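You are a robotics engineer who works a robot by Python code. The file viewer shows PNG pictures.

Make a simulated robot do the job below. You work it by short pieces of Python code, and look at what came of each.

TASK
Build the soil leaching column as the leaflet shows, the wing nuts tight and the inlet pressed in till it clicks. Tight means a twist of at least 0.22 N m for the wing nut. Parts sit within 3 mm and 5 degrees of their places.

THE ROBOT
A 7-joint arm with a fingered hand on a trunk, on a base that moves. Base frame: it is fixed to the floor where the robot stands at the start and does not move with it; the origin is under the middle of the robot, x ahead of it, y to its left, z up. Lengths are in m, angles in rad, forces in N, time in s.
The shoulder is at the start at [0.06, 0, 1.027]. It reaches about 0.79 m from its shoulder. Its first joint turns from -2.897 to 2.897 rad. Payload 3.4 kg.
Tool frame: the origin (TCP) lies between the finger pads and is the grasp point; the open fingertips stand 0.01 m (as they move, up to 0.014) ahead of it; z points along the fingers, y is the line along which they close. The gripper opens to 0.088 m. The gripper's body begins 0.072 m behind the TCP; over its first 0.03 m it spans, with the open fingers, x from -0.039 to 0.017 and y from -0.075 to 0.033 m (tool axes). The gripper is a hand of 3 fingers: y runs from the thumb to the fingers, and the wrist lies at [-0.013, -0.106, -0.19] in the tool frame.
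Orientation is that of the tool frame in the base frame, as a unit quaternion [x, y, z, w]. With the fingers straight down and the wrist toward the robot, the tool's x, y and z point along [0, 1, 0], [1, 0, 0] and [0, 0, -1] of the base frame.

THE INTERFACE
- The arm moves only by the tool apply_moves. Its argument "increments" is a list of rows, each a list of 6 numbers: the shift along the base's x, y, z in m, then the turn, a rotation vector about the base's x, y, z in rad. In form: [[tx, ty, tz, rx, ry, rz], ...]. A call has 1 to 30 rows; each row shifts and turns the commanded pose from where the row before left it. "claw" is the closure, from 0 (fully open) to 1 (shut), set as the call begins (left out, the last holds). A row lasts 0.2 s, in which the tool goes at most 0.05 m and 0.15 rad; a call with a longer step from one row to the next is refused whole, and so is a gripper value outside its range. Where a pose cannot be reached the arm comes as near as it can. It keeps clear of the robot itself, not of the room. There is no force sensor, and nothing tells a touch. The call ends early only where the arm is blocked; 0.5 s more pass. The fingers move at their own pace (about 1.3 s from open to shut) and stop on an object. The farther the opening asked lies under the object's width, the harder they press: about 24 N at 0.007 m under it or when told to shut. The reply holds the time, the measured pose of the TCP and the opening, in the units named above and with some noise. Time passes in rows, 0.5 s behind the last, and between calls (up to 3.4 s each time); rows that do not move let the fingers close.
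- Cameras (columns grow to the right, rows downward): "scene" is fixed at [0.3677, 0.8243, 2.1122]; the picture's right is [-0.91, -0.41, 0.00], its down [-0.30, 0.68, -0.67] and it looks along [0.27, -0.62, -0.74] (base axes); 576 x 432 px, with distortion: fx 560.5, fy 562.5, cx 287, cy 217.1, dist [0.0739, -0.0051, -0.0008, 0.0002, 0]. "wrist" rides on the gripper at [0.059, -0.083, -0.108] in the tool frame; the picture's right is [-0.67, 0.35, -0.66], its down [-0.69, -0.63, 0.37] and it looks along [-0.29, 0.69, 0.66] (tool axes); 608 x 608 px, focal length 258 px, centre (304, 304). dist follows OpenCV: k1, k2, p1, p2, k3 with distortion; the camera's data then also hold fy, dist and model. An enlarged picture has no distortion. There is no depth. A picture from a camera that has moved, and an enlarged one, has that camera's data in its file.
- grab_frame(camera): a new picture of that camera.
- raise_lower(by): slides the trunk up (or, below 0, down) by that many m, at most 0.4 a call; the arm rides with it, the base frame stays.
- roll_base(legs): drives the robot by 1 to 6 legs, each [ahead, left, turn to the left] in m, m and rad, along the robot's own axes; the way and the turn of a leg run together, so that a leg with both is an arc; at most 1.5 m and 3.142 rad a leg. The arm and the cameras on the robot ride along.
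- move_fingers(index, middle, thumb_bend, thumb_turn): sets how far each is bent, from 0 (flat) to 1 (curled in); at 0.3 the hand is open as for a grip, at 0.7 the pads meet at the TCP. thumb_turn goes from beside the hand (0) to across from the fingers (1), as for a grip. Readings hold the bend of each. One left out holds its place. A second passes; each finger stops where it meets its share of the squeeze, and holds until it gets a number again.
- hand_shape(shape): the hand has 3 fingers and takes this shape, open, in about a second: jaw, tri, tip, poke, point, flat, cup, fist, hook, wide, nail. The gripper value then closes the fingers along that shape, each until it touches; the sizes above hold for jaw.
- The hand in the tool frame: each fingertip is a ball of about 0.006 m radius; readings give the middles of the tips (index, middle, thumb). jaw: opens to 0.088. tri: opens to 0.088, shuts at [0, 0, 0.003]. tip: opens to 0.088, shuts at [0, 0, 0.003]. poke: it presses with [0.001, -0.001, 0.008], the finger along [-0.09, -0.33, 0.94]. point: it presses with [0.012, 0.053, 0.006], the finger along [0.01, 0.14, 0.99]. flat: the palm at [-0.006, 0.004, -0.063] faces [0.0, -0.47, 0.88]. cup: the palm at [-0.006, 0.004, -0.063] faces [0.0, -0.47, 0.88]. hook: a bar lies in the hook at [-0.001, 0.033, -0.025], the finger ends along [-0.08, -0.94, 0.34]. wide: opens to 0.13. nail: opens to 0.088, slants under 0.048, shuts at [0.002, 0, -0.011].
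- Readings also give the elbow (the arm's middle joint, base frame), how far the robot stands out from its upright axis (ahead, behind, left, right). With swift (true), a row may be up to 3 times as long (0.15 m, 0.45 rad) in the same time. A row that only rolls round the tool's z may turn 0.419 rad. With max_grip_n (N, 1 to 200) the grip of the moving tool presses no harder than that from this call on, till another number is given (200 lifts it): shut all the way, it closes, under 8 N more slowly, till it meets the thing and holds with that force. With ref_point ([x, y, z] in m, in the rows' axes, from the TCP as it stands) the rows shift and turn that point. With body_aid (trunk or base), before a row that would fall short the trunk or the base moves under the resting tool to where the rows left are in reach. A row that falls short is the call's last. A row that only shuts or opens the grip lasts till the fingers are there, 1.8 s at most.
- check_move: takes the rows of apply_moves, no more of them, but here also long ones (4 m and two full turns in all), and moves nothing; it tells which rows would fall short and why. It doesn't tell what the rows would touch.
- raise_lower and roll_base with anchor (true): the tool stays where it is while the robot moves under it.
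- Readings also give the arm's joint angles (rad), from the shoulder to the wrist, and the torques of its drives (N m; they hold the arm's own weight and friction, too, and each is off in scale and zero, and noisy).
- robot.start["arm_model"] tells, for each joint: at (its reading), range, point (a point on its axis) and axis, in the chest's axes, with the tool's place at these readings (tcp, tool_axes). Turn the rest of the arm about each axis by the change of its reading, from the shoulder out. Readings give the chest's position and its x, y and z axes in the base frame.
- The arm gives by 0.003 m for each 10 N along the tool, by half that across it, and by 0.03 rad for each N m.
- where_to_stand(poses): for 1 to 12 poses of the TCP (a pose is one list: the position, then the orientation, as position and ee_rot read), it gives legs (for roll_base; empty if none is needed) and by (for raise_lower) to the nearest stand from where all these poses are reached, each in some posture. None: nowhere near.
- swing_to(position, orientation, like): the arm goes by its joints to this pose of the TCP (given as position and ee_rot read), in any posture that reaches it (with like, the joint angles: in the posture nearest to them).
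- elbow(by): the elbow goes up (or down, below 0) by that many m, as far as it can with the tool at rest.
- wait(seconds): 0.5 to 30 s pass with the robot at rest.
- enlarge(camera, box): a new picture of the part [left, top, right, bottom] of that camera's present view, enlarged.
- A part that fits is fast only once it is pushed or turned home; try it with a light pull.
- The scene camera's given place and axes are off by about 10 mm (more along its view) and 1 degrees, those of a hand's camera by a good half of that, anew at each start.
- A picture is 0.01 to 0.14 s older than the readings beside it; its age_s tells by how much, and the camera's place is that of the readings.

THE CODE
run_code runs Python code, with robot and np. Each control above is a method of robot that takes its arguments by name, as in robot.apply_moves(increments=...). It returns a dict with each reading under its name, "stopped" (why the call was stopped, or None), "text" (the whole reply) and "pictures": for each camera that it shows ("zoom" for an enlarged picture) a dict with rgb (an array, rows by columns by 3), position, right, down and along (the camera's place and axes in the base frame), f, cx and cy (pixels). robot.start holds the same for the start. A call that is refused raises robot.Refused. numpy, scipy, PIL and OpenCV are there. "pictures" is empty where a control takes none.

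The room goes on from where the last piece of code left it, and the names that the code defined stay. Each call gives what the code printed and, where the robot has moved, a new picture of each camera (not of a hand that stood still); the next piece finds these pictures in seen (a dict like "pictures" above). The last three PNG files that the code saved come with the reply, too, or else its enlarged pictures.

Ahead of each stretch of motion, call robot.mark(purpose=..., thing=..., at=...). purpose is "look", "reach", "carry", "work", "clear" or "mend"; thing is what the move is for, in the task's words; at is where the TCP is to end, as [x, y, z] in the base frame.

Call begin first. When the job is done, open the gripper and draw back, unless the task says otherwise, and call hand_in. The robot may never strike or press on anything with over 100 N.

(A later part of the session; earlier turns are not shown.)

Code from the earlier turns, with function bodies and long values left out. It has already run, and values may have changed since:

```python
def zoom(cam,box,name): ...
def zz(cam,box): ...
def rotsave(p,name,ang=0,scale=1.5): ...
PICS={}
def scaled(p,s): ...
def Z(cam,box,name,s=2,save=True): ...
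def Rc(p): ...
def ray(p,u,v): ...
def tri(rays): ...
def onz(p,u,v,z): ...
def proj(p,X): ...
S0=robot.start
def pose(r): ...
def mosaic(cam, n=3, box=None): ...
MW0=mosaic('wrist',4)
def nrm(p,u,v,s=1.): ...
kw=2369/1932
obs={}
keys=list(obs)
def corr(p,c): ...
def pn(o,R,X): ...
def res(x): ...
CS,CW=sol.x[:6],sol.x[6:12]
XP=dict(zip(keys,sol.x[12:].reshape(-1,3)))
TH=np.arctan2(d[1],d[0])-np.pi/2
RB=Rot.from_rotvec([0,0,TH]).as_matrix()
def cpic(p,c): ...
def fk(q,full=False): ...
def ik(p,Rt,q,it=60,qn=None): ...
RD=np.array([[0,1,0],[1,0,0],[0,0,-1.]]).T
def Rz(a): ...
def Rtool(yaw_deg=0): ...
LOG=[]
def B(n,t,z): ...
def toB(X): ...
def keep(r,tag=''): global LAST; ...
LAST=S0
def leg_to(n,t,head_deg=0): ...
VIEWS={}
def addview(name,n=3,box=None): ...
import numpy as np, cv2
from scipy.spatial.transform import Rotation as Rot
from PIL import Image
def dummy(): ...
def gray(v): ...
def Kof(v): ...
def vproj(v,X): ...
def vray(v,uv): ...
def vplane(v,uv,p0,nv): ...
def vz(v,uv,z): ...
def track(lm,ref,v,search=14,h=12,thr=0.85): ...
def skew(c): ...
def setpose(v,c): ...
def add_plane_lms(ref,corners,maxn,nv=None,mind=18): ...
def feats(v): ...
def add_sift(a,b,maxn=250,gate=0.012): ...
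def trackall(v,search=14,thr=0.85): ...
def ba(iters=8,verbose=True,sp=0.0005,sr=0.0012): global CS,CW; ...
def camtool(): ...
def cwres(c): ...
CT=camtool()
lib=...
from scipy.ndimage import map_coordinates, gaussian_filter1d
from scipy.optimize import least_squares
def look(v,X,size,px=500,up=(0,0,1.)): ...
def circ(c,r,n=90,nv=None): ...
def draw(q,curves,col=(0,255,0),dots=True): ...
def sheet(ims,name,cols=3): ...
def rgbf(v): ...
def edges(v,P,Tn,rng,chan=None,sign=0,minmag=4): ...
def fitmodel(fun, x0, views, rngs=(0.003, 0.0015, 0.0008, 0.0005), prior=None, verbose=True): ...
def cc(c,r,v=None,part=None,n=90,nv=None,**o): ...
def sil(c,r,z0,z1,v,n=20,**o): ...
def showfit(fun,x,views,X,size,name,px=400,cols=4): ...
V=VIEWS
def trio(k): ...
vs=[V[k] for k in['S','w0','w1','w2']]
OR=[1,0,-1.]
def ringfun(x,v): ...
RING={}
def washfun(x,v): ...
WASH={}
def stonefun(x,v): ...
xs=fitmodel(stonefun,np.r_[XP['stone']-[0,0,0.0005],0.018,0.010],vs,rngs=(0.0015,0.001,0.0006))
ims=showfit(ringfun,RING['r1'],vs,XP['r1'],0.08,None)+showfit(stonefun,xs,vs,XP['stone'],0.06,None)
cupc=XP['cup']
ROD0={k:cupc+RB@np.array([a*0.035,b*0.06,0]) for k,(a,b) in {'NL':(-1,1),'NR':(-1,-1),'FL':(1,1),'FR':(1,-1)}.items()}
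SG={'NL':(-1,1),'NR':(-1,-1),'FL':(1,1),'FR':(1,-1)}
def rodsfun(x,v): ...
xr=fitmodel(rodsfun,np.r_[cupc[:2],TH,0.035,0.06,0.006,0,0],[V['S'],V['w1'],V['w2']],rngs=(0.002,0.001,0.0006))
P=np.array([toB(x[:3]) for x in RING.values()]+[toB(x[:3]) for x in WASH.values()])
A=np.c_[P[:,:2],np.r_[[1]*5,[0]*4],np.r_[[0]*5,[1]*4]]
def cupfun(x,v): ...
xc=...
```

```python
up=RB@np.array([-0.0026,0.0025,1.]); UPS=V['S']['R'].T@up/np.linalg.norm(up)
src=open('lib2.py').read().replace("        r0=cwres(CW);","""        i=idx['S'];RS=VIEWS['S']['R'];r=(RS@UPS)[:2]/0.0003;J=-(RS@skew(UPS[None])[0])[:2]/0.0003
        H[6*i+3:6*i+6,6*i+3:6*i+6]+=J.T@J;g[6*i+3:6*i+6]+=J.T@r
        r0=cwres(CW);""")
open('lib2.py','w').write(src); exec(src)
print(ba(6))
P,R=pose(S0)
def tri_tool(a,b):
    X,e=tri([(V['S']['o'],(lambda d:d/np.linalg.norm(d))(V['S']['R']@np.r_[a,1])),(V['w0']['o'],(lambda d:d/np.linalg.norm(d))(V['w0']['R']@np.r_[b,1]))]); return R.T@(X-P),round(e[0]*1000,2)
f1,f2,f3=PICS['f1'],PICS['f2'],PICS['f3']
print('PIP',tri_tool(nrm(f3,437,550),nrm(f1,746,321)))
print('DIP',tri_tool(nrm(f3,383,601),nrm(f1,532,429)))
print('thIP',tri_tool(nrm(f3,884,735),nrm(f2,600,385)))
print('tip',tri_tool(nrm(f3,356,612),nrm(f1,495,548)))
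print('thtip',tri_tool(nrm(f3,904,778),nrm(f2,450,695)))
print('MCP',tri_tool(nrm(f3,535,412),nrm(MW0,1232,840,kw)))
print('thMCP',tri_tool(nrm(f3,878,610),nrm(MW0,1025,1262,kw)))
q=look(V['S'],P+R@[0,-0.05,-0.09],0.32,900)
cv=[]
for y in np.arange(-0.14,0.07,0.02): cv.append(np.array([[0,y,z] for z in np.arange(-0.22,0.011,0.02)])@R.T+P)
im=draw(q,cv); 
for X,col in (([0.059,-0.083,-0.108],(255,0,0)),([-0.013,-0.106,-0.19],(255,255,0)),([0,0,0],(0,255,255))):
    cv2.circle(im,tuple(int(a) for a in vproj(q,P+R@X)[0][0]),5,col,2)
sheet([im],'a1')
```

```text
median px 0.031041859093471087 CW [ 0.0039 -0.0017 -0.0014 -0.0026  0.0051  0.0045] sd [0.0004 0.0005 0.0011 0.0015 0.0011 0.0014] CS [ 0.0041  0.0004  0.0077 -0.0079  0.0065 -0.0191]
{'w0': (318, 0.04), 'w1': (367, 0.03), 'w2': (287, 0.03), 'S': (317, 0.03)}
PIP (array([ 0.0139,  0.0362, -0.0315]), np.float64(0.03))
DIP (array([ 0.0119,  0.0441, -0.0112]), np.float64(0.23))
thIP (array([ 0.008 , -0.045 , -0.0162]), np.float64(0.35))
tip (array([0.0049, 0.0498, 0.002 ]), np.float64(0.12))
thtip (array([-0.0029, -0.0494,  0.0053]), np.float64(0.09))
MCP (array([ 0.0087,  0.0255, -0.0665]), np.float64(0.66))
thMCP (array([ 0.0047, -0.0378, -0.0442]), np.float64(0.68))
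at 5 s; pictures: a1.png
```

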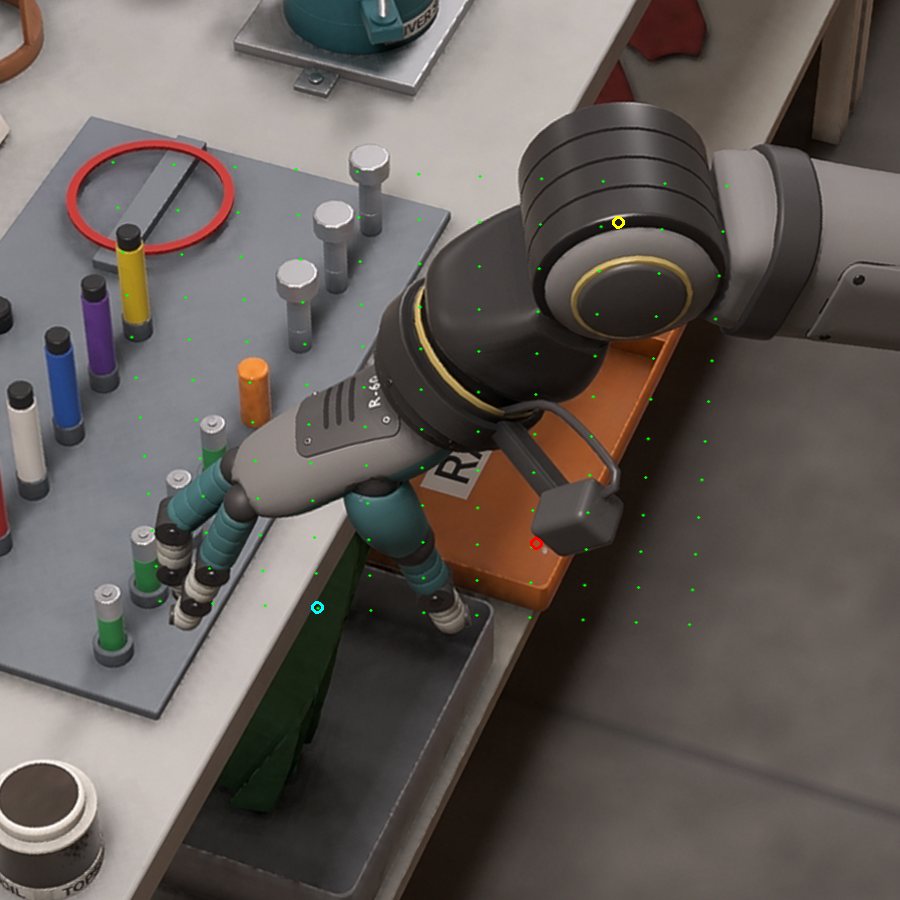

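```python
def zview(cam,box,base,s=1):
    p=robot.enlarge(camera=cam,box=[int(round(b)) for b in box])['pictures']['zoom']
    if s!=1: p=scaled(p,s)
    p['o'],p['R']=base['o'],base['R']; return p
def toolpose(v):
    R=v['R']@(CT[1]@Rot.from_rotvec(CW[3:]).as_matrix()).T
    return v['o']-R@(CT[0]+CT[1]@CW[:3]),R
def tipdraw(q,P,R,tipsT,im=None,rad=0.006):
    im=q['rgb'].copy() if im is None else im
    for t in np.array(tipsT)@R.T+P:
        d=t-q['o']; D=np.linalg.norm(d)
        uv,_=vproj(q,circ(t,rad,40,d/D))
        for u in uv: cv2.circle(im,(int(u[0]*16),int(u[1]*16)),14,(255,255,0),-1,cv2.LINE_AA,4)
    return im
ims=[]
P,R=toolpose(V['w0'])
f3['o'],f3['R']=V['S']['o'],V['S']['R']
for t in (S0['fingertips'][0],S0['fingertips'][2]):
    q=look(f3,P+R@t,0.04,400); ims.append(tipdraw(q,P,R,S0['fingertips']))
    q=look(V['w0'],P+R@t,0.04,400); ims.append(tipdraw(q,P,R,S0['fingertips']))
P,R=toolpose(V['w2']); print(toB(P),toB(LAST['position']))
uv=proj(S0['pictures']['scene'],P)[0]
zs=zview('scene',[uv[0]-48,uv[1]-36,uv[0]+48,uv[1]+36],V['S'])
for t in (S0['fingertips'][0],S0['fingertips'][2]):
    q=look(zs,P+R@t,0.04,400); ims.append(tipdraw(q,P,R,S0['fingertips']))
sheet(ims,'a1',3)
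```

```text
[0.6823 0.3895 1.0893] [0.6821 0.3896 1.0895]
at 5 s; pictures: a1.png
```

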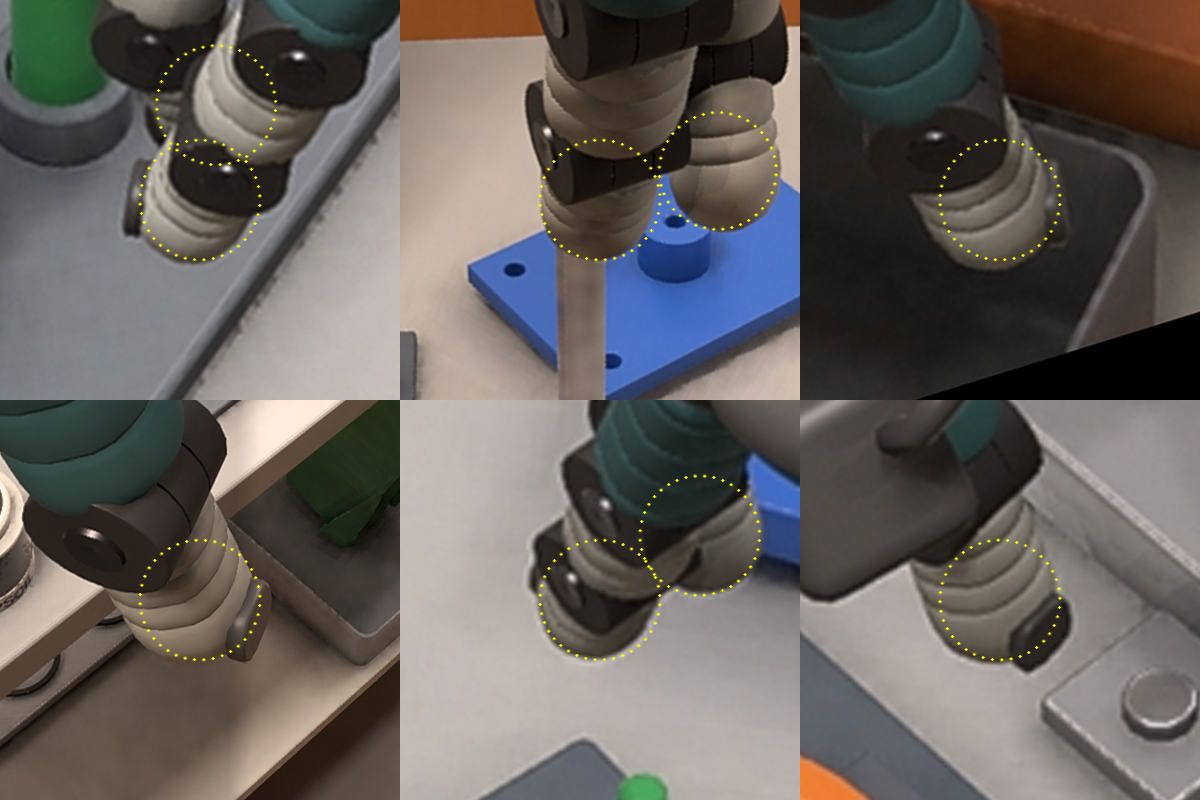

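```python
lib=r'''
from scipy.spatial.transform import Slerp
def cur():
    # best estimate of the present tool pose
    if VIS.get('t')==LAST['time_s']: return VIS['P'].copy(),VIS['R'].copy()
    return pose(LAST)
def plan(wps,R1=None,v=0.2,w=0.55,start=None,rnd=0.03,rspan=(0,1),minrows=2):
    P0,R0=cur() if start is None else start
    pts=[P0]+[np.array(p,float) for p in wps]
    path=[pts[0]]
    for i in range(1,len(pts)-1):
        a,b,c=pts[i-1:i+2]; la,lb=np.linalg.norm(b-a),np.linalg.norm(c-b)
        rr=rnd[i-1] if np.ndim(rnd) else rnd
        p=b+(a-b)/max(la,1e-9)*min(rr,la*(0.5 if i>1 else 0.8)); q=b+(c-b)/max(lb,1e-9)*min(rr,lb*(0.5 if i<len(pts)-2 else 0.8))
        path+=[(1-s)**2*p+2*s*(1-s)*b+s*s*q for s in np.linspace(0,1,12)]
    path=np.array(path+[pts[-1]]); S=np.r_[0,np.cumsum(np.linalg.norm(np.diff(path,axis=0),axis=1)+1e-9)]
    rv=np.zeros(3) if R1 is None else Rot.from_matrix(R1@R0.T).as_rotvec()
    n=max(minrows,int(np.ceil(max(S[-1]/v,np.linalg.norm(rv)/w/(rspan[1]-rspan[0]))/0.2))+2)
    while True:
        k=min(3,n//2); sp=np.minimum(1,np.minimum(np.arange(n)+0.7,np.arange(n)[::-1]+0.5)/max(k,1)); u=np.r_[0,np.cumsum(sp)]/sp.sum()
        Ps=np.array([np.interp(u*S[-1],S,path[:,j]) for j in range(3)]).T
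        ur=np.clip((u-rspan[0])/(rspan[1]-rspan[0]),0,1)
        rows=np.c_[np.diff(Ps,axis=0),np.diff(ur)[:,None]*rv]
        if np.linalg.norm(rows[:,:3],axis=1).max()<min(0.049,v*0.2*1.15) and np.linalg.norm(rows[:,3:],axis=1).max()<0.148: return rows
        n+=1
def run(rows,tag='',**kw):
    rows=np.array(rows,float).reshape(-1,6)
    for i in range(0,len(rows),30):
        r=keep(robot.apply_moves(increments=rows[i:i+30].round(6).tolist(),**kw),tag)
        if r['stopped']: print(r['text']); break
    return r
def go(wps,R1=None,tag='',v=0.2,w=0.55,rnd=0.03,rspan=(0,1),minrows=2,**kw):
    return run(plan(wps,R1,v,w,None,rnd,rspan,minrows),tag,**kw)
def claw(w): return float(np.clip(1-w/0.088,0,1))
def mark(p,thing,at): robot.mark(purpose=p,thing=thing,at=[round(float(a),4) for a in at])
def newview(name,n=3,box=None,doba=False):
    v=addview(name,n,box); setpose(v,CW); return v
'''
open('lib4.py','w').write(lib); exec(lib)
VIS={}
def setvis(v):
    P,R=toolpose(v); VIS.update(t=LAST['time_s'],P=P,R=R); print('vision TCPb',toB(P),'rot',np.degrees(Rot.from_matrix(RB.T@R@RD.T).as_rotvec()).round(2),'reading-vision mm',(toB(LAST['position'])-toB(P))*1000)
setvis(V['w2'])
xs=fitmodel(stonefun,xs,vs,rngs=(0.002,0.001,0.0006)); print('stone',toB(xs[:3]),xs[3:])
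xr=fitmodel(rodsfun,np.r_[xr[:6],0,0],[V['S'],V['w1'],V['w2']],rngs=(0.002,0.001,0.0006)); print(toB(np.r_[xr[:2],0]),np.degrees(xr[2]),xr[3:])
st=toB(xs[:3])
tgt=B(st[0]-0.001,st[1],0.838)
rows=plan([B(st[0]-0.008,st[1]+0.01,0.90),tgt],Rtool(0))
print(len(rows),robot.check_move(increments=rows.tolist())['text'])
mark('reach','porous stone',B(st[0],st[1],0.805))
r=run(rows,'pre stone',claw=claw(0.05)); print(r['fingertips'],r['bend'])
v=newview('w3'); print(trackall(v,14)); print(ba(6)); setvis(v); dummy()
```

```text
vision TCPb [0.6823 0.3895 1.0893] rot [-0.18 -0.08 -0.16] reading-vision mm [-0.1513  0.1333  0.1756]
  fit n 540 inl 0.9 med mm 0.04
stone [0.6526 0.2214 0.8109] [0.018  0.0109]
  fit n 563 inl 0.77 med mm 0.053
[0.7551 0.1491 0.    ] -18.10509421666785 [ 0.0351  0.0601  0.006  -0.     -0.0001]
10 every row is in reach
fingertips at the last pose, as now bent (base frame): [[0.736, -0.002, 0.835], [0.732, -0.016, 0.834], [0.64, 0.024, 0.836]]
pre stone stop: None t 7.3 TCPb [0.651  0.2199 0.8379] rot(deg) [ 0.    0.   -0.08] w 0.0501 q [-0.199, -0.129, -0.592, 2.227, 0.401, 0.452, -0.724]
[[0.0049, 0.031, 0.0044], [-0.008, 0.0306, 0.0024], [-0.0006, -0.032, 0.0034]] [0.47, 0.48, 0.47, 1.0]
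w3 cam in tool [ 0.0593 -0.0836 -0.1066] [ 0.0413 -0.152   0.025 ]
45
median px 0.03237466571365088 CW [ 0.0039 -0.0016 -0.0013 -0.0021  0.0051  0.0043] sd [0.0004 0.0005 0.001  0.0013 0.001  0.0013] CS [ 0.0044  0.0003  0.0084 -0.0078  0.0061 -0.0194]
{'w0': (318, 0.04), 'w1': (367, 0.03), 'w2': (287, 0.03), 'S': (329, 0.03), 'w3': (45, 0.04)}
vision TCPb [0.6501 0.2205 0.8368] rot [-0.19 -0.02 -0.15] reading-vision mm [ 0.8727 -0.5733  1.06  ]
at 7 s; pictures: scene, wrist, dummy.png
```

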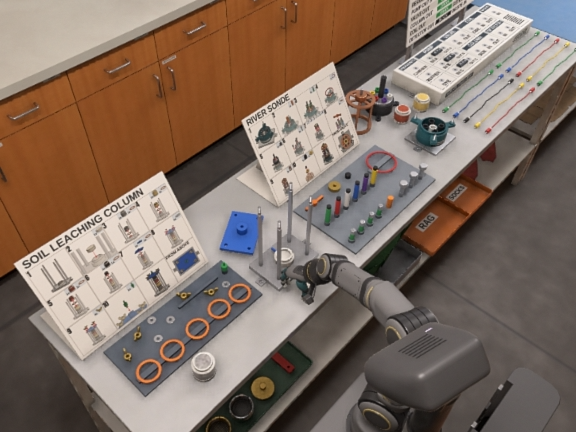

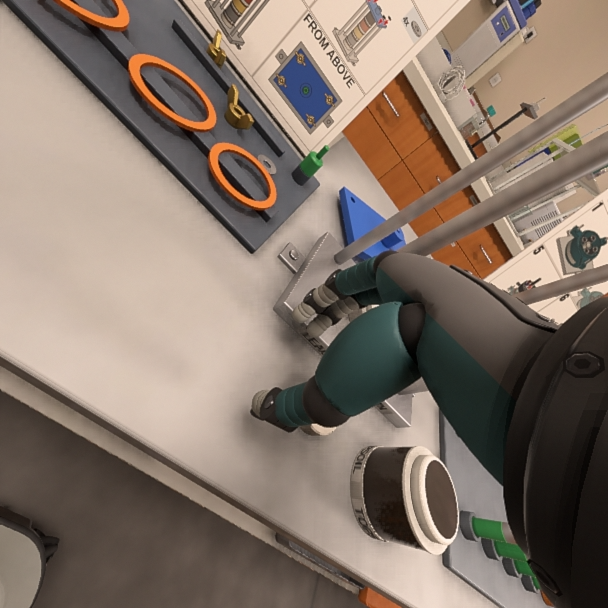

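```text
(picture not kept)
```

```python
RD_=[1,0,-1.]
def ringfun(x,v,nv=None):
    c=x[:3]; ro,ri,h=x[3:6]; cb=c-[0,0,h]
    return [cc(c,ro,v,-1,chan=OR),cc(cb,ro,v,1,chan=OR),cc(c,ri,v,1,chan=OR),cc(cb,ri,v,-1,chan=OR)]
q=look(V['w3'],RING['r1'][:3],0.075,700)
q2=look(V['w3'],XP['topsoil']-[0,0,0.02],0.09,700)
x=RING['r1'].copy(); x[5]=0.003
x=fitmodel(ringfun,x,vs+[V['w3']],rngs=(0.0015,0.001,0.0005)); print(toB(x[:3]),x[3:])
def segfun(x,v):
    c=np.r_[x[:2],0]; Zc=lambda z:c+[0,0,z]
    zt,zs,zb,ro,rs,ri=x[2:8]
    return [cc(Zc(zt),ri,v),cc(Zc(zs),rs,v,1),cc(Zc(zs),ro,v,1),cc(Zc(zb),ro,v,1)]+sil(c,ro,zb+0.012,zs-0.003,v,14)
xt=fitmodel(segfun,np.r_[XP['topsoil'][:2]+[-0.0007,0.001],0.852,0.844,0.801,0.029,0.023,0.019],vs+[V['w3']],rngs=(0.0015,0.001,0.0005)); print(toB(xt[:3]),xt[3:])
sheet([draw(q,[c[0][::2] for c in ringfun(x,V['w3'])]),draw(q2,[c[0][::2] for c in segfun(xt,V['w3'])])],'a1')
```

```text
fit n 900 inl 0.79 med mm 0.059
[0.7638 0.3195 0.8184] [0.0302 0.0238 0.0006]
  fit n 1263 inl 0.6 med mm 0.104
[0.6356 0.0848 0.8517] [0.8412 0.7988 0.0285 0.0221 0.0203]
at 7 s; pictures: a1.png
```

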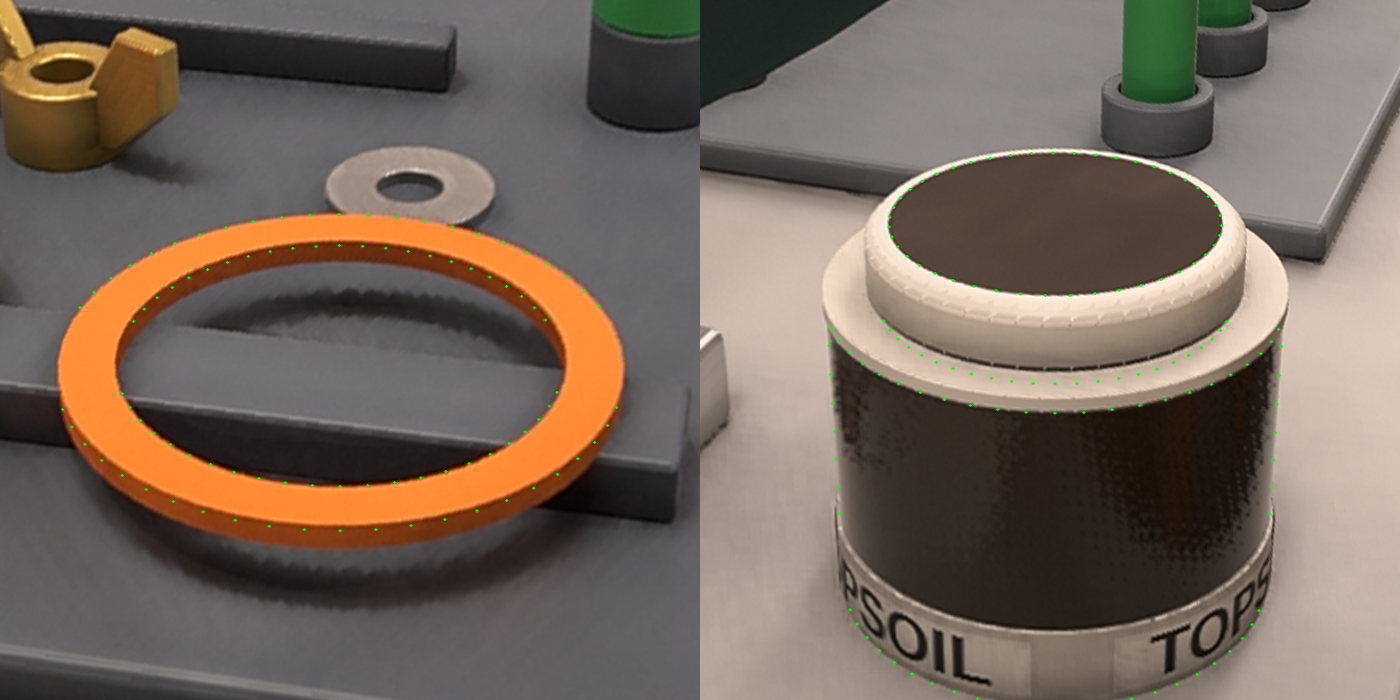

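```python
xs=fitmodel(stonefun,xs,vs,rngs=(0.001,0.0006)); st=toB(xs[:3]); print(st)
r=go([B(st[0],st[1]+0.0012,0.825),B(st[0],st[1]+0.0012,0.8122)],None,'down',v=0.06)
r=run([[0]*6],'close',claw=1.0,max_grip_n=8); print(r['fingertips'],r['bend'])
v=newview('w4'); print(trackall(v,14)); print(ba(6)); setvis(v)
P,R=cur()
q=look(v,P,0.09,600); im=tipdraw(q,P,R,LAST['fingertips'],draw(q,[c[0][::2] for c in stonefun(xs,v)]))
sheet([im],'a1')
```

```text
fit n 540 inl 0.9 med mm 0.041
[0.6529 0.2214 0.8111]
down stop: None t 8.7 TCPb [0.6535 0.2219 0.8145] rot(deg) [-0.02 -0.41 -0.24] w 0.05 q [-0.234, -0.07, -0.632, 2.258, 0.564, 0.384, -0.876]
close stop: None t 11.1 TCPb [0.6534 0.2219 0.8118] rot(deg) [-0.16 -0.03 -0.24] w 0.0 q [-0.236, -0.061, -0.635, 2.257, 0.572, 0.387, -0.885]
[[0.0045, 0.0018, 0.0041], [-0.0092, 0.0022, 0.0031], [0.0004, -0.0051, 0.0022]] [0.7, 0.71, 0.7, 1.0]
w4 cam in tool [ 0.0578 -0.0828 -0.1083] [ 0.1405  0.0495 -0.1757]
36
median px 0.03386558987491763 CW [ 0.0039 -0.0016 -0.0013 -0.002   0.0055  0.0044] sd [0.0004 0.0005 0.001  0.0013 0.001  0.0013] CS [ 0.0045  0.0002  0.0085 -0.0077  0.006  -0.0196]
{'w0': (318, 0.04), 'w1': (367, 0.03), 'w2': (287, 0.03), 'S': (333, 0.04), 'w3': (45, 0.04), 'w4': (36, 0.06)}
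vision TCPb [0.6535 0.222  0.8121] rot [-0.19 -0.02 -0.15] reading-vision mm [-0.0834 -0.1494 -0.2733]
at 11 s; pictures: scene, wrist, a1.png
```

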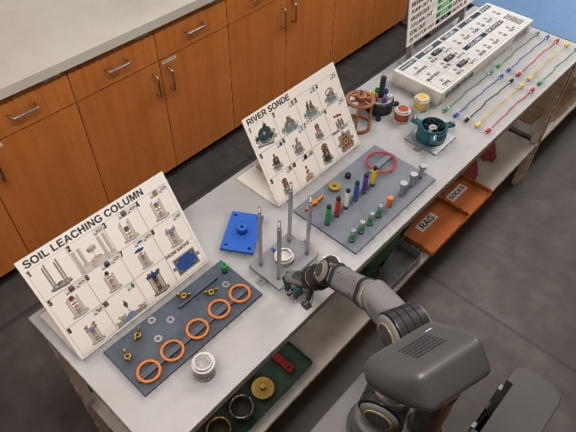

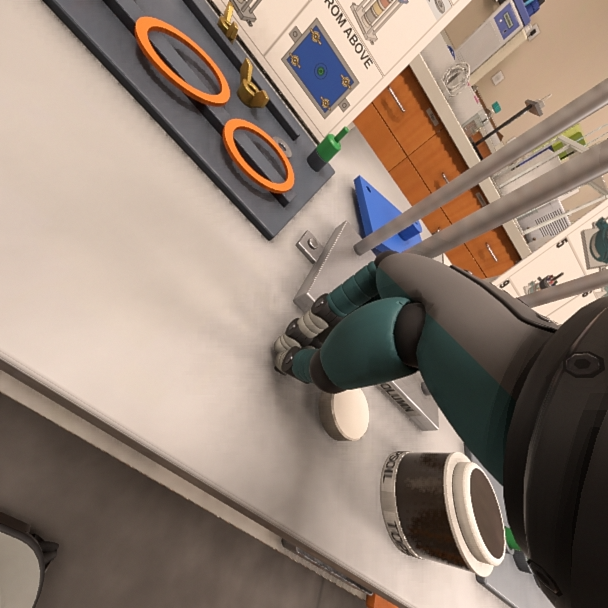

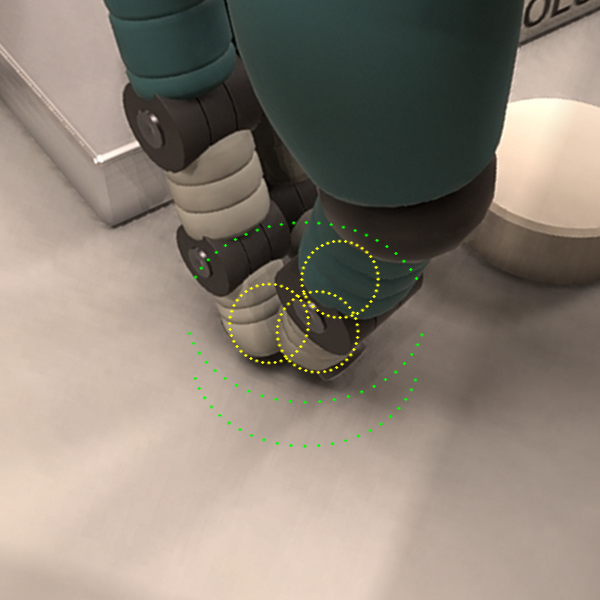

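```python
v=V['w4']
c=vz(v,(np.array([[349,414]])-304)*v['f']/257.9+[v['cx'],v['cy']],0.8117)[0]; print(toB(c))
xs2=fitmodel(lambda x,v:stonefun(np.r_[x,xs[2:]],v),c[:2],[v],rngs=(0.003,0.0015,0.0006)); xs2=np.r_[xs2,xs[2:]]; print(toB(xs2[:3]))
ims=[]
for k in['w3','w4']:
    q=look(V[k],(xs2[:3]+xs[:3])/2,0.14,600); im=draw(q,[c[0][::2] for c in stonefun(xs2,V[k])]); q['rgb']=im
    ims.append(draw(q,[c[0][::2] for c in stonefun(xs,V[k])],(255,0,0)))
sheet(ims,'a1')
Z('scene',[190,190,390,340],'a2',1.5)
```

```text
[0.6494 0.1675 0.8117]
  fit n 103 inl 0.62 med mm 0.083
[0.6538 0.1665 0.8111]
at 11 s; pictures: a1.png, a2.png
```

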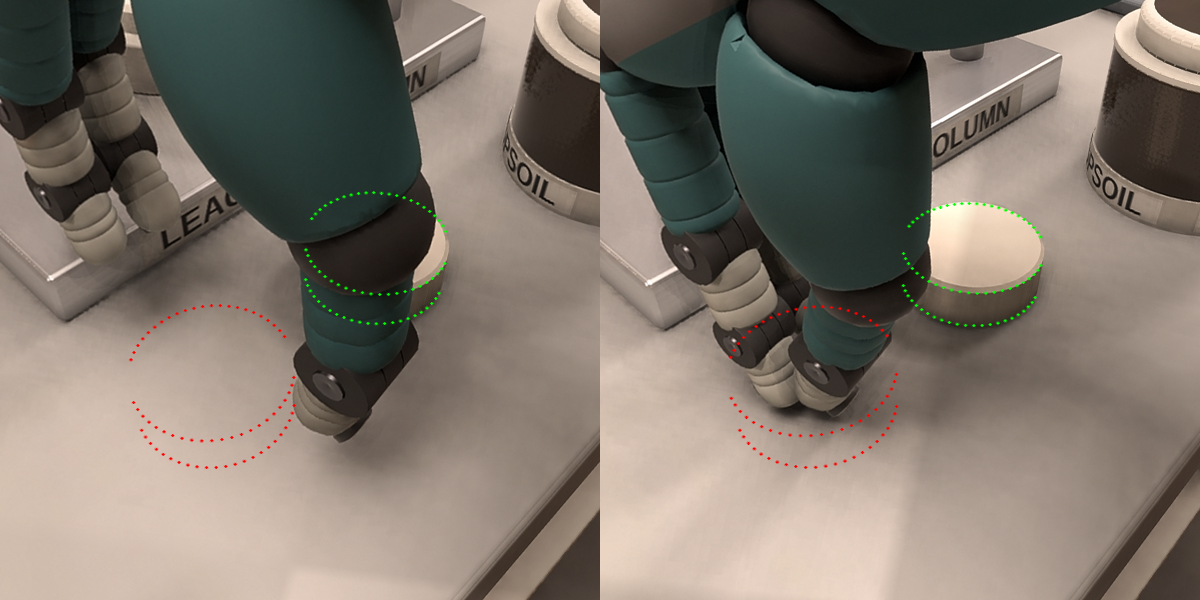

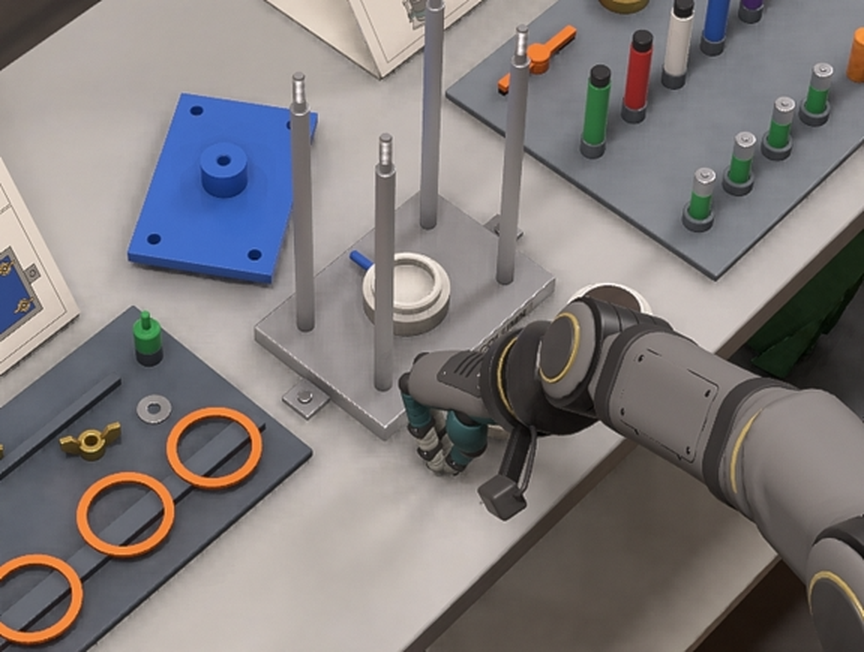

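```python
st=toB(xs2[:3]); tg=B(st[0]-0.0003,st[1]+0.0012,0.8122)
mark('mend','porous stone',tg)
P,R=cur(); p=toB(P)
r=go([B(p[0],p[1]-0.004,0.836),B(st[0]-0.0003,st[1]+0.0012,0.836),tg],Rtool(0),'hop',v=0.075,rnd=0.014,claw=claw(0.05)); print(r['fingertips'],r['bend'])
v=newview('w5'); print(trackall(v,14)); print(ba(6)); setvis(v)
xs3=fitmodel(lambda x,v:stonefun(np.r_[x,xs[2:]],v),xs2[:2],[v],rngs=(0.002,0.001,0.0006)); xs3=np.r_[xs3,xs[2:]]; print(toB(xs3[:3]))
P,R=cur()
q=look(v,P,0.09,600); im=tipdraw(q,P,R,LAST['fingertips'],draw(q,[c[0][::2] for c in stonefun(xs3,v)]))
sheet([im],'a1')
```

```text
hop stop: None t 13.4 TCPb [0.6534 0.1688 0.8162] rot(deg) [ 0.35 -0.11 -0.15] w 0.0501 q [-0.147, 0.056, -0.731, 2.145, 0.805, 0.534, -1.194]
[[0.0053, 0.0305, 0.0045], [-0.0086, 0.029, 0.0039], [-0.0001, -0.032, 0.0038]] [0.47, 0.49, 0.47, 1.0]
w5 cam in tool [ 0.0597 -0.0833 -0.1062] [ 0.1523 -0.1405 -0.0955]
26
median px 0.034375621497935036 CW [ 0.0039 -0.0015 -0.0012 -0.0019  0.0052  0.0045] sd [0.0004 0.0005 0.001  0.0012 0.001  0.0012] CS [ 0.0045  0.0004  0.0091 -0.0079  0.006  -0.0196]
{'w0': (318, 0.04), 'w1': (367, 0.03), 'w2': (287, 0.03), 'S': (333, 0.04), 'w3': (45, 0.05), 'w4': (36, 0.06), 'w5': (26, 0.07)}
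vision TCPb [0.6536 0.1685 0.8153] rot [ 0.16 -0.06 -0.06] reading-vision mm [-0.1778  0.2511  0.9256]
  fit n 128 inl 0.78 med mm 0.07
[0.6538 0.1673 0.8111]
at 13 s; pictures: scene, wrist, a1.png
```

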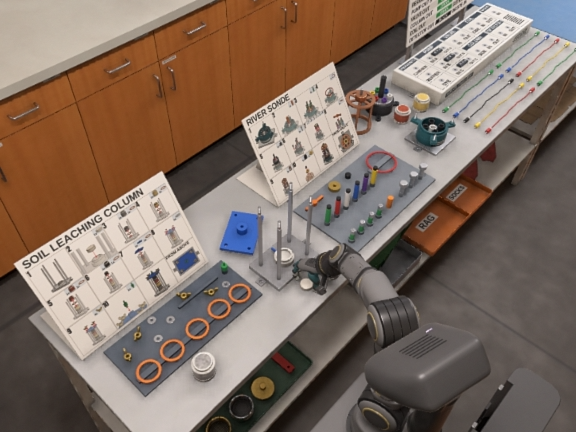

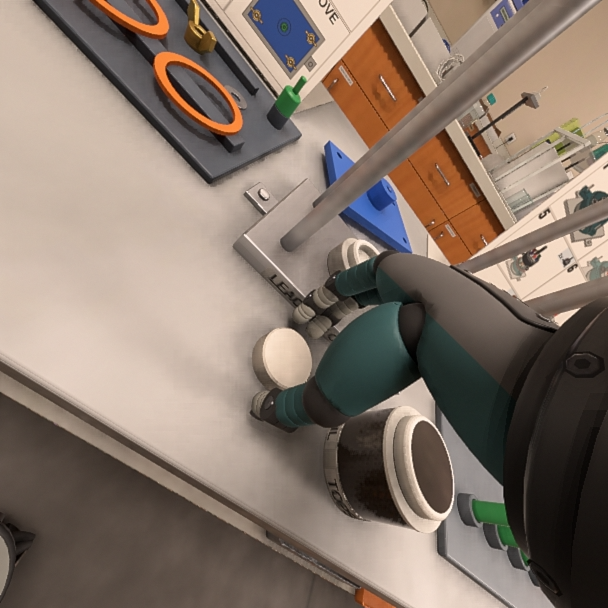

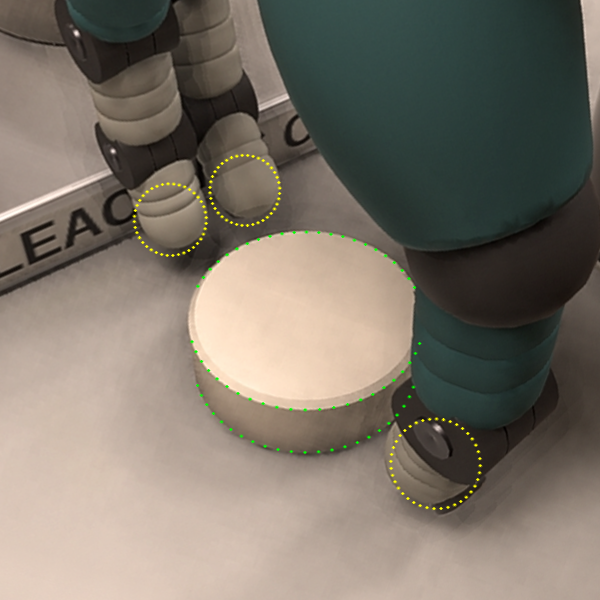

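```python
r=robot.grab_frame(camera='wrist'); p=r['pictures']['wrist']; print(r['text'],toB(p['position']),toB(V['w5']['position']),p['age_s'])
print(toB(seen['wrist']['position']),seen['wrist']['age_s'])
c=robot.check_move(increments=[[0,0,0,0,0,0]]); print(c)
dummy()
```

```text
taken [0.57   0.228  0.9226] [0.57   0.228  0.9226] 0.019
[0.57   0.228  0.9226] 0.019
{'stopped': None, 'text': 'every row is in reach\nfingertips at the last pose, as now bent (base frame): [[0.704, -0.047, 0.809], [0.699, -0.06, 0.81], [0.644, -0.032, 0.81]]', 'every row is in reach': '', 'fingertips at the last pose, as now bent (base frame)': [[0.704, -0.047, 0.809], [0.699, -0.06, 0.81], [0.644, -0.032, 0.81]], 'pictures': {}}
at 13 s; pictures: scene, wrist, dummy.png
```

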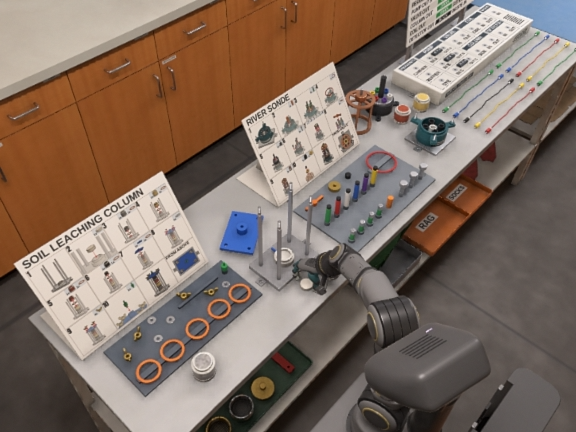

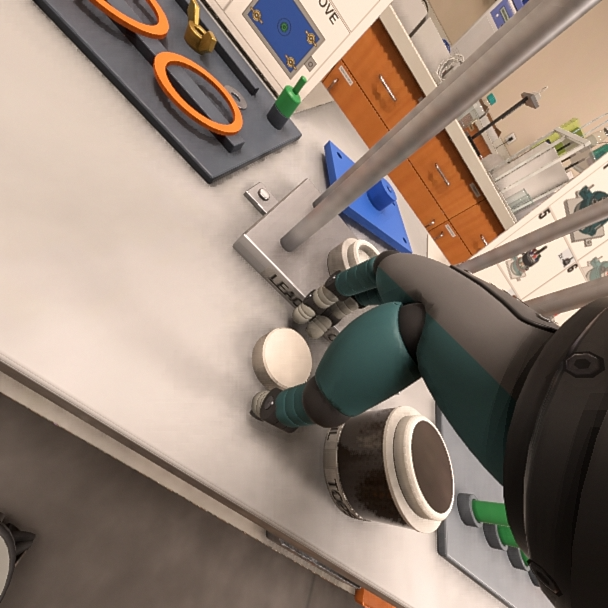

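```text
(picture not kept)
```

```python
r=run([[0,0,-0.0005,0,0,0],[0]*6,[0]*6],'settle')
if r['position'][2]<0.8142:
    r=run([[0]*6],'close',claw=1.0,max_grip_n=8); print(r['fingertips'],r['bend'])
v=newview('w6'); print(trackall(v,14)); print(ba(6)); setvis(v)
xs4=fitmodel(lambda x,v:stonefun(np.r_[x,xs[2:]],v),xs3[:2],[v],rngs=(0.002,0.001,0.0006)); xs4=np.r_[xs4,xs[2:]]; print(toB(xs4[:3]))
P,R=cur()
q=look(v,P,0.09,600); im=tipdraw(q,P,R,LAST['fingertips'],draw(q,[c[0][::2] for c in stonefun(xs4,v)]))
sheet([im],'a1')
print(robot.check_move(increments=[[0,0,0,0,0,0]])['text'])
```

```text
settle stop: None t 14.2 TCPb [0.6527 0.1669 0.8149] rot(deg) [ 0.21 -0.29  0.01] w 0.0505 q [-0.145, 0.054, -0.731, 2.15, 0.815, 0.531, -1.208]
w6 cam in tool [ 0.0605 -0.0847 -0.108 ] [ 0.0846 -0.0589 -0.0849]
28
median px 0.034881011860301396 CW [ 0.0039 -0.0016 -0.001  -0.0026  0.0055  0.0051] sd [0.0004 0.0005 0.001  0.0011 0.001  0.0012] CS [ 0.0038  0.0005  0.0097 -0.0079  0.0065 -0.0189]
{'w0': (318, 0.04), 'w1': (367, 0.03), 'w2': (287, 0.03), 'S': (333, 0.04), 'w3': (45, 0.06), 'w4': (36, 0.07), 'w5': (26, 0.06), 'w6': (28, 0.05)}
vision TCPb [0.6523 0.1683 0.8151] rot [ 0.07 -0.28  0.04] reading-vision mm [ 0.3535 -1.3583 -0.2207]
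  fit n 132 inl 0.7 med mm 0.091
[0.6535 0.1673 0.8111]
every row is in reach
fingertips at the last pose, as now bent (base frame): [[0.704, -0.047, 0.808], [0.7, -0.06, 0.809], [0.644, -0.032, 0.809]]
at 14 s; pictures: scene, wrist, a1.png
```

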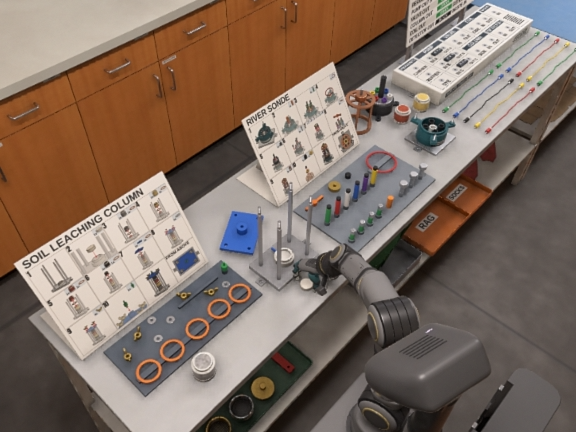

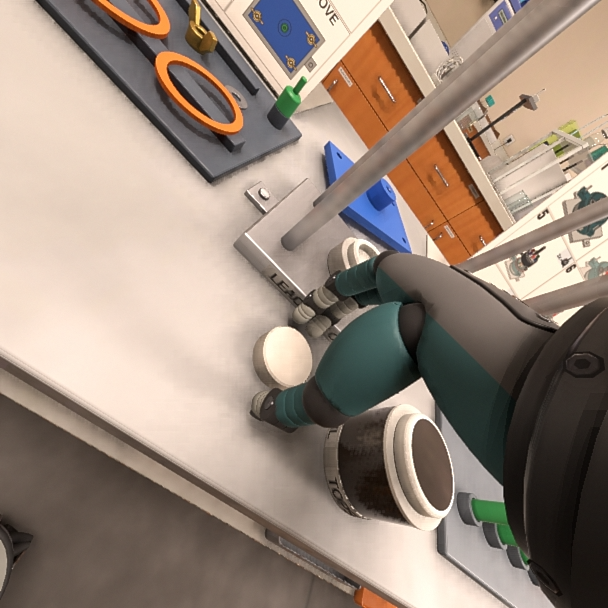

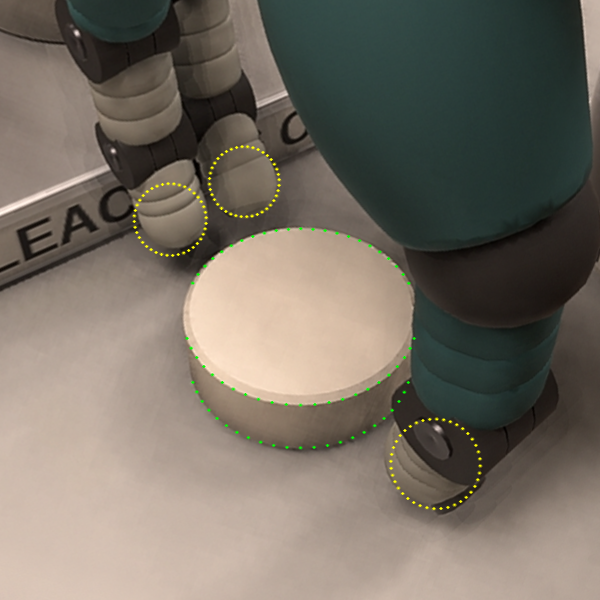

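```python
r=run([[0.0006,-0.0002,-0.001,0,0,0]]+[[0]*6]*5,'settle')
print(r['chest position'],r['joint torques'])
if r['position'][2]<0.8138:
    r=run([[0]*6],'close',claw=1.0,max_grip_n=8); print(r['fingertips'],r['bend'])
v=newview('w7'); print(trackall(v,14)); print(ba(6)); setvis(v)
xs4=fitmodel(lambda x,v:stonefun(np.r_[x,xs[2:]],v),xs3[:2],[v],rngs=(0.002,0.001,0.0006)); xs4=np.r_[xs4,xs[2:]]; print(toB(xs4[:3]))
P,R=cur()
q=look(v,P,0.09,600); im=tipdraw(q,P,R,LAST['fingertips'],draw(q,[c[0][::2] for c in stonefun(xs4,v)]))
sheet([im],'a1')
print(robot.check_move(increments=[[0,0,0,0,0,0]])['text'])
for t,l in LOG: print(t,l['chest position'],l['joint torques'])
```

```text
settle stop: None t 15.5 TCPb [0.6528 0.1671 0.8144] rot(deg) [ 0.19 -0.71  0.17] w 0.0505 q [-0.143, 0.054, -0.73, 2.154, 0.833, 0.525, -1.227]
[0.3094, 0.2451, 0.8967] [0.23, -3.04, -0.19, -3.65, 0.11, -0.77, 0.01]
w7 cam in tool [ 0.0601 -0.0834 -0.1068] [ 0.1934 -0.2022  0.0395]
28
median px 0.035267803362459486 CW [ 0.0039 -0.0016 -0.0011 -0.0026  0.0055  0.0053] sd [0.0004 0.0005 0.001  0.0011 0.0009 0.0012] CS [ 0.0037  0.0005  0.0093 -0.0079  0.0066 -0.0188]
{'w0': (318, 0.04), 'w1': (367, 0.03), 'w2': (287, 0.03), 'S': (333, 0.04), 'w3': (45, 0.05), 'w4': (36, 0.07), 'w5': (26, 0.05), 'w6': (28, 0.05), 'w7': (28, 0.04)}
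vision TCPb [0.6524 0.1684 0.8144] rot [-0.02 -0.63  0.11] reading-vision mm [ 0.424  -1.356   0.0011]
  fit n 131 inl 0.76 med mm 0.055
[0.6534 0.1674 0.8111]
every row is in reach
fingertips at the last pose, as now bent (base frame): [[0.705, -0.047, 0.807], [0.7, -0.06, 0.808], [0.644, -0.033, 0.808]]
roll A [0.3119, 0.2441, 1.0264] [0.29, -6.41, -0.31, -6.14, -0.04, -0.48, 0.05]
lower [0.3122, 0.2441, 0.8979] [-0.22, -6.65, -0.43, -5.67, -0.06, -0.55, 0.06]
pre stone [0.3121, 0.2439, 0.8983] [0.63, -5.59, 0.17, -5.88, 0.06, -0.43, 0.08]
down [0.3104, 0.245, 0.8977] [-0.7, -3.58, -0.19, -3.46, 0.05, -0.11, 0.04]
close [0.3109, 0.2447, 0.8975] [0.34, -5.63, -0.14, -5.9, 0.13, -0.31, 0.04]
hop [0.3105, 0.245, 0.8976] [0.22, -5.06, -0.38, -4.39, 0.1, -0.45, 0.0]
settle [0.3102, 0.2452, 0.8976] [0.11, -4.1, -0.31, -3.92, 0.06, -0.51, 0.04]
settle [0.3094, 0.2451, 0.8967] [0.23, -3.04, -0.19, -3.65, 0.11, -0.77, 0.01]
at 16 s; pictures: scene, wrist, a1.png
```

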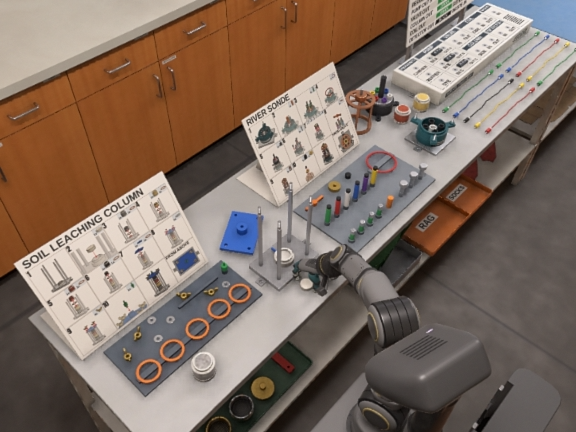

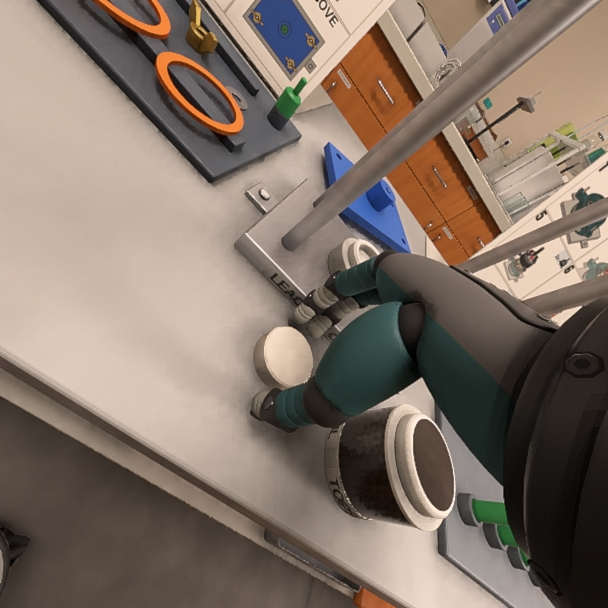

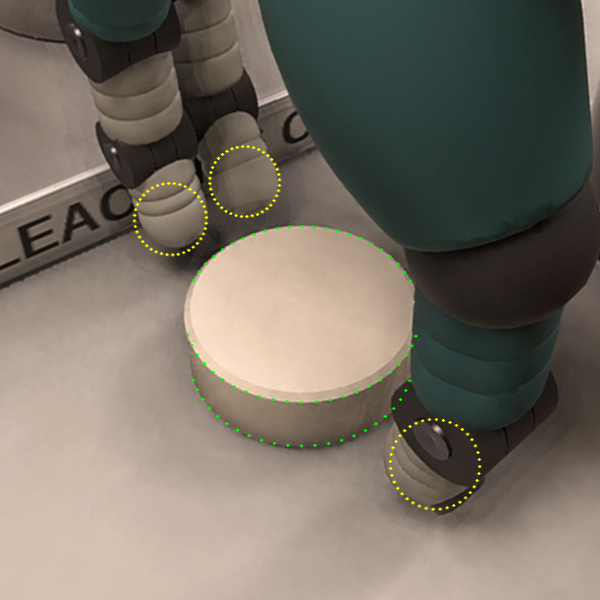

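```python
P,R=cur()
def szoom(X,half=48):
    uv=proj(S0['pictures']['scene'],X)[0]
    return zview('scene',[uv[0]-half,uv[1]-half*0.75,uv[0]+half,uv[1]+half*0.75],V['S'])
def wzoom(X,v,half=51):
    uv=(vproj(v,X)[0][0]-[v['cx'],v['cy']])/v['f']*257.9+304
    uv=np.clip(uv,half,608-half)
    return zview('wrist',[uv[0]-half,uv[1]-half,uv[0]+half,uv[1]+half],v)
zs=szoom(P)
q=look(zs,P+R@[0,0.01,0],0.11,700)
edge=np.array([B(0.6953,t,0.8155) for t in np.linspace(0.07,0.23,40)])
im=tipdraw(q,P,R,LAST['fingertips'],draw(q,[edge]))
zw=wzoom(P+R@[0,0.03,0],V['w7']); q2=look(zw,P+R@[0,0.03,0],0.05,700)
sheet([im,tipdraw(q2,P,R,LAST['fingertips'],draw(q2,[edge,edge-[0,0,0.0158]]))],'a1')
print(LAST['fingertips'],LAST['bend'])
```

```text
[[0.0053, 0.0305, 0.0045], [-0.0092, 0.03, 0.003], [-0.0001, -0.032, 0.0038]] [0.47, 0.48, 0.47, 1.0]
at 16 s; pictures: a1.png
```

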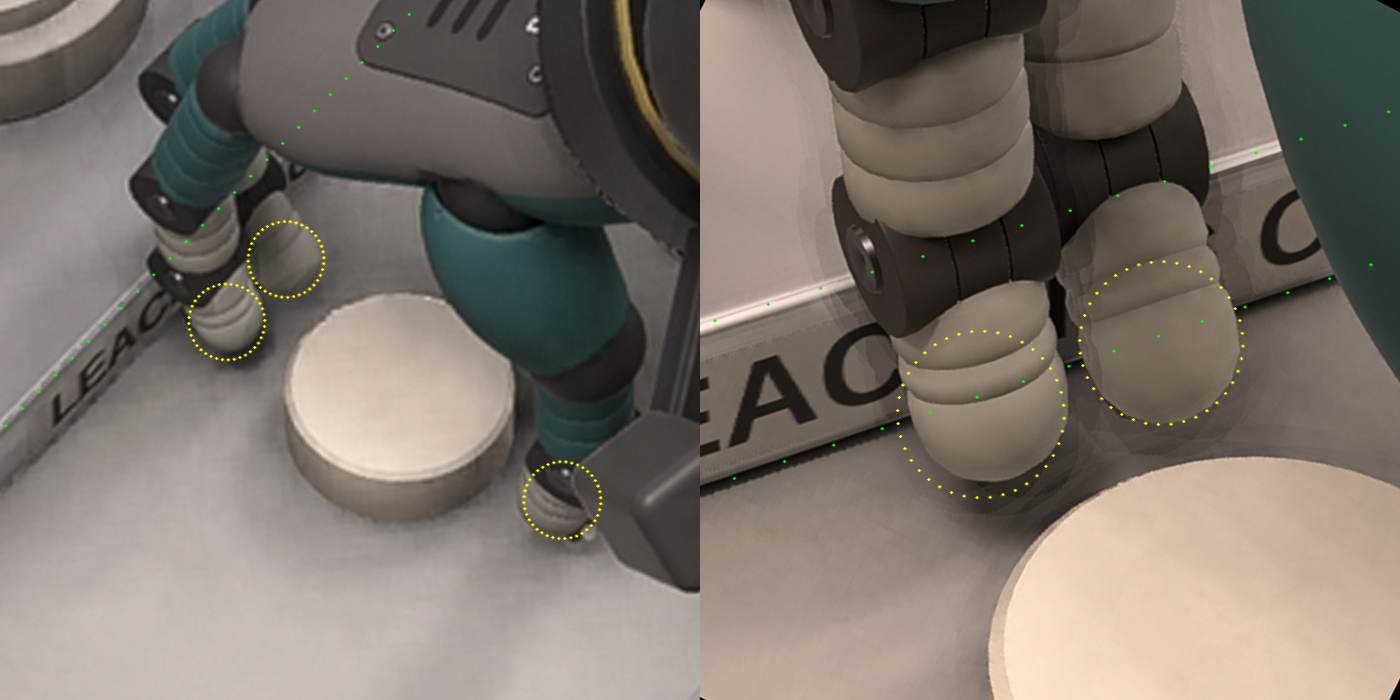

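```python
r=run([[-0.0006,0.0002,0.0015,0,0,0]]+[[0]*6]*8,'close',claw=1.0,max_grip_n=8); print(r['fingertips'],r['bend'],r['joint torques'])
v=newview('w8'); print(trackall(v,14)); print(ba(6)); setvis(v)
xs4=fitmodel(lambda x,v:stonefun(np.r_[x,xs[2:]],v),xs3[:2],[v],rngs=(0.002,0.001,0.0006)); xs4=np.r_[xs4,xs[2:]]; print(toB(xs4[:3]))
P,R=cur()
q=look(v,P,0.09,600); im=tipdraw(q,P,R,LAST['fingertips'],draw(q,[c[0][::2] for c in stonefun(xs4,v)]))
sheet([im],'a1')
print(robot.check_move(increments=[[0,0,0,0,0,0]])['text'])
```

```text
close stop: None t 17.4 TCPb [0.6541 0.1685 0.8124] rot(deg) [0.29 0.21 0.01] w 0.0285 q [-0.145, 0.061, -0.73, 2.147, 0.812, 0.532, -1.203]
[[0.0065, 0.0201, 0.004], [-0.0092, 0.02, 0.003], [0.0, -0.0221, 0.0037]] [0.57, 0.58, 0.56, 1.0] [0.33, -6.43, -0.48, -5.71, 0.17, -0.19, 0.03]
w8 cam in tool [ 0.0591 -0.084  -0.1077] [ 0.0357 -0.1202 -0.0378]
26
median px 0.03589365515136778 CW [ 0.0039 -0.0016 -0.001  -0.0025  0.0054  0.0052] sd [0.0004 0.0005 0.001  0.0011 0.0009 0.0011] CS [ 0.0038  0.0005  0.0094 -0.0079  0.0065 -0.0189]
{'w0': (318, 0.04), 'w1': (367, 0.03), 'w2': (287, 0.03), 'S': (333, 0.04), 'w3': (45, 0.05), 'w4': (36, 0.08), 'w5': (26, 0.05), 'w6': (28, 0.04), 'w7': (28, 0.05), 'w8': (26, 0.06)}
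vision TCPb [0.6532 0.1687 0.8125] rot [0.12 0.19 0.05] reading-vision mm [ 0.9061 -0.2071 -0.1077]
  fit n 105 inl 0.68 med mm 0.078
[0.6538 0.1677 0.8111]
every row is in reach
fingertips at the last pose, as now bent (base frame): [[0.695, -0.043, 0.809], [0.69, -0.057, 0.81], [0.652, -0.035, 0.81]]
at 17 s; pictures: scene, wrist, a1.png
```

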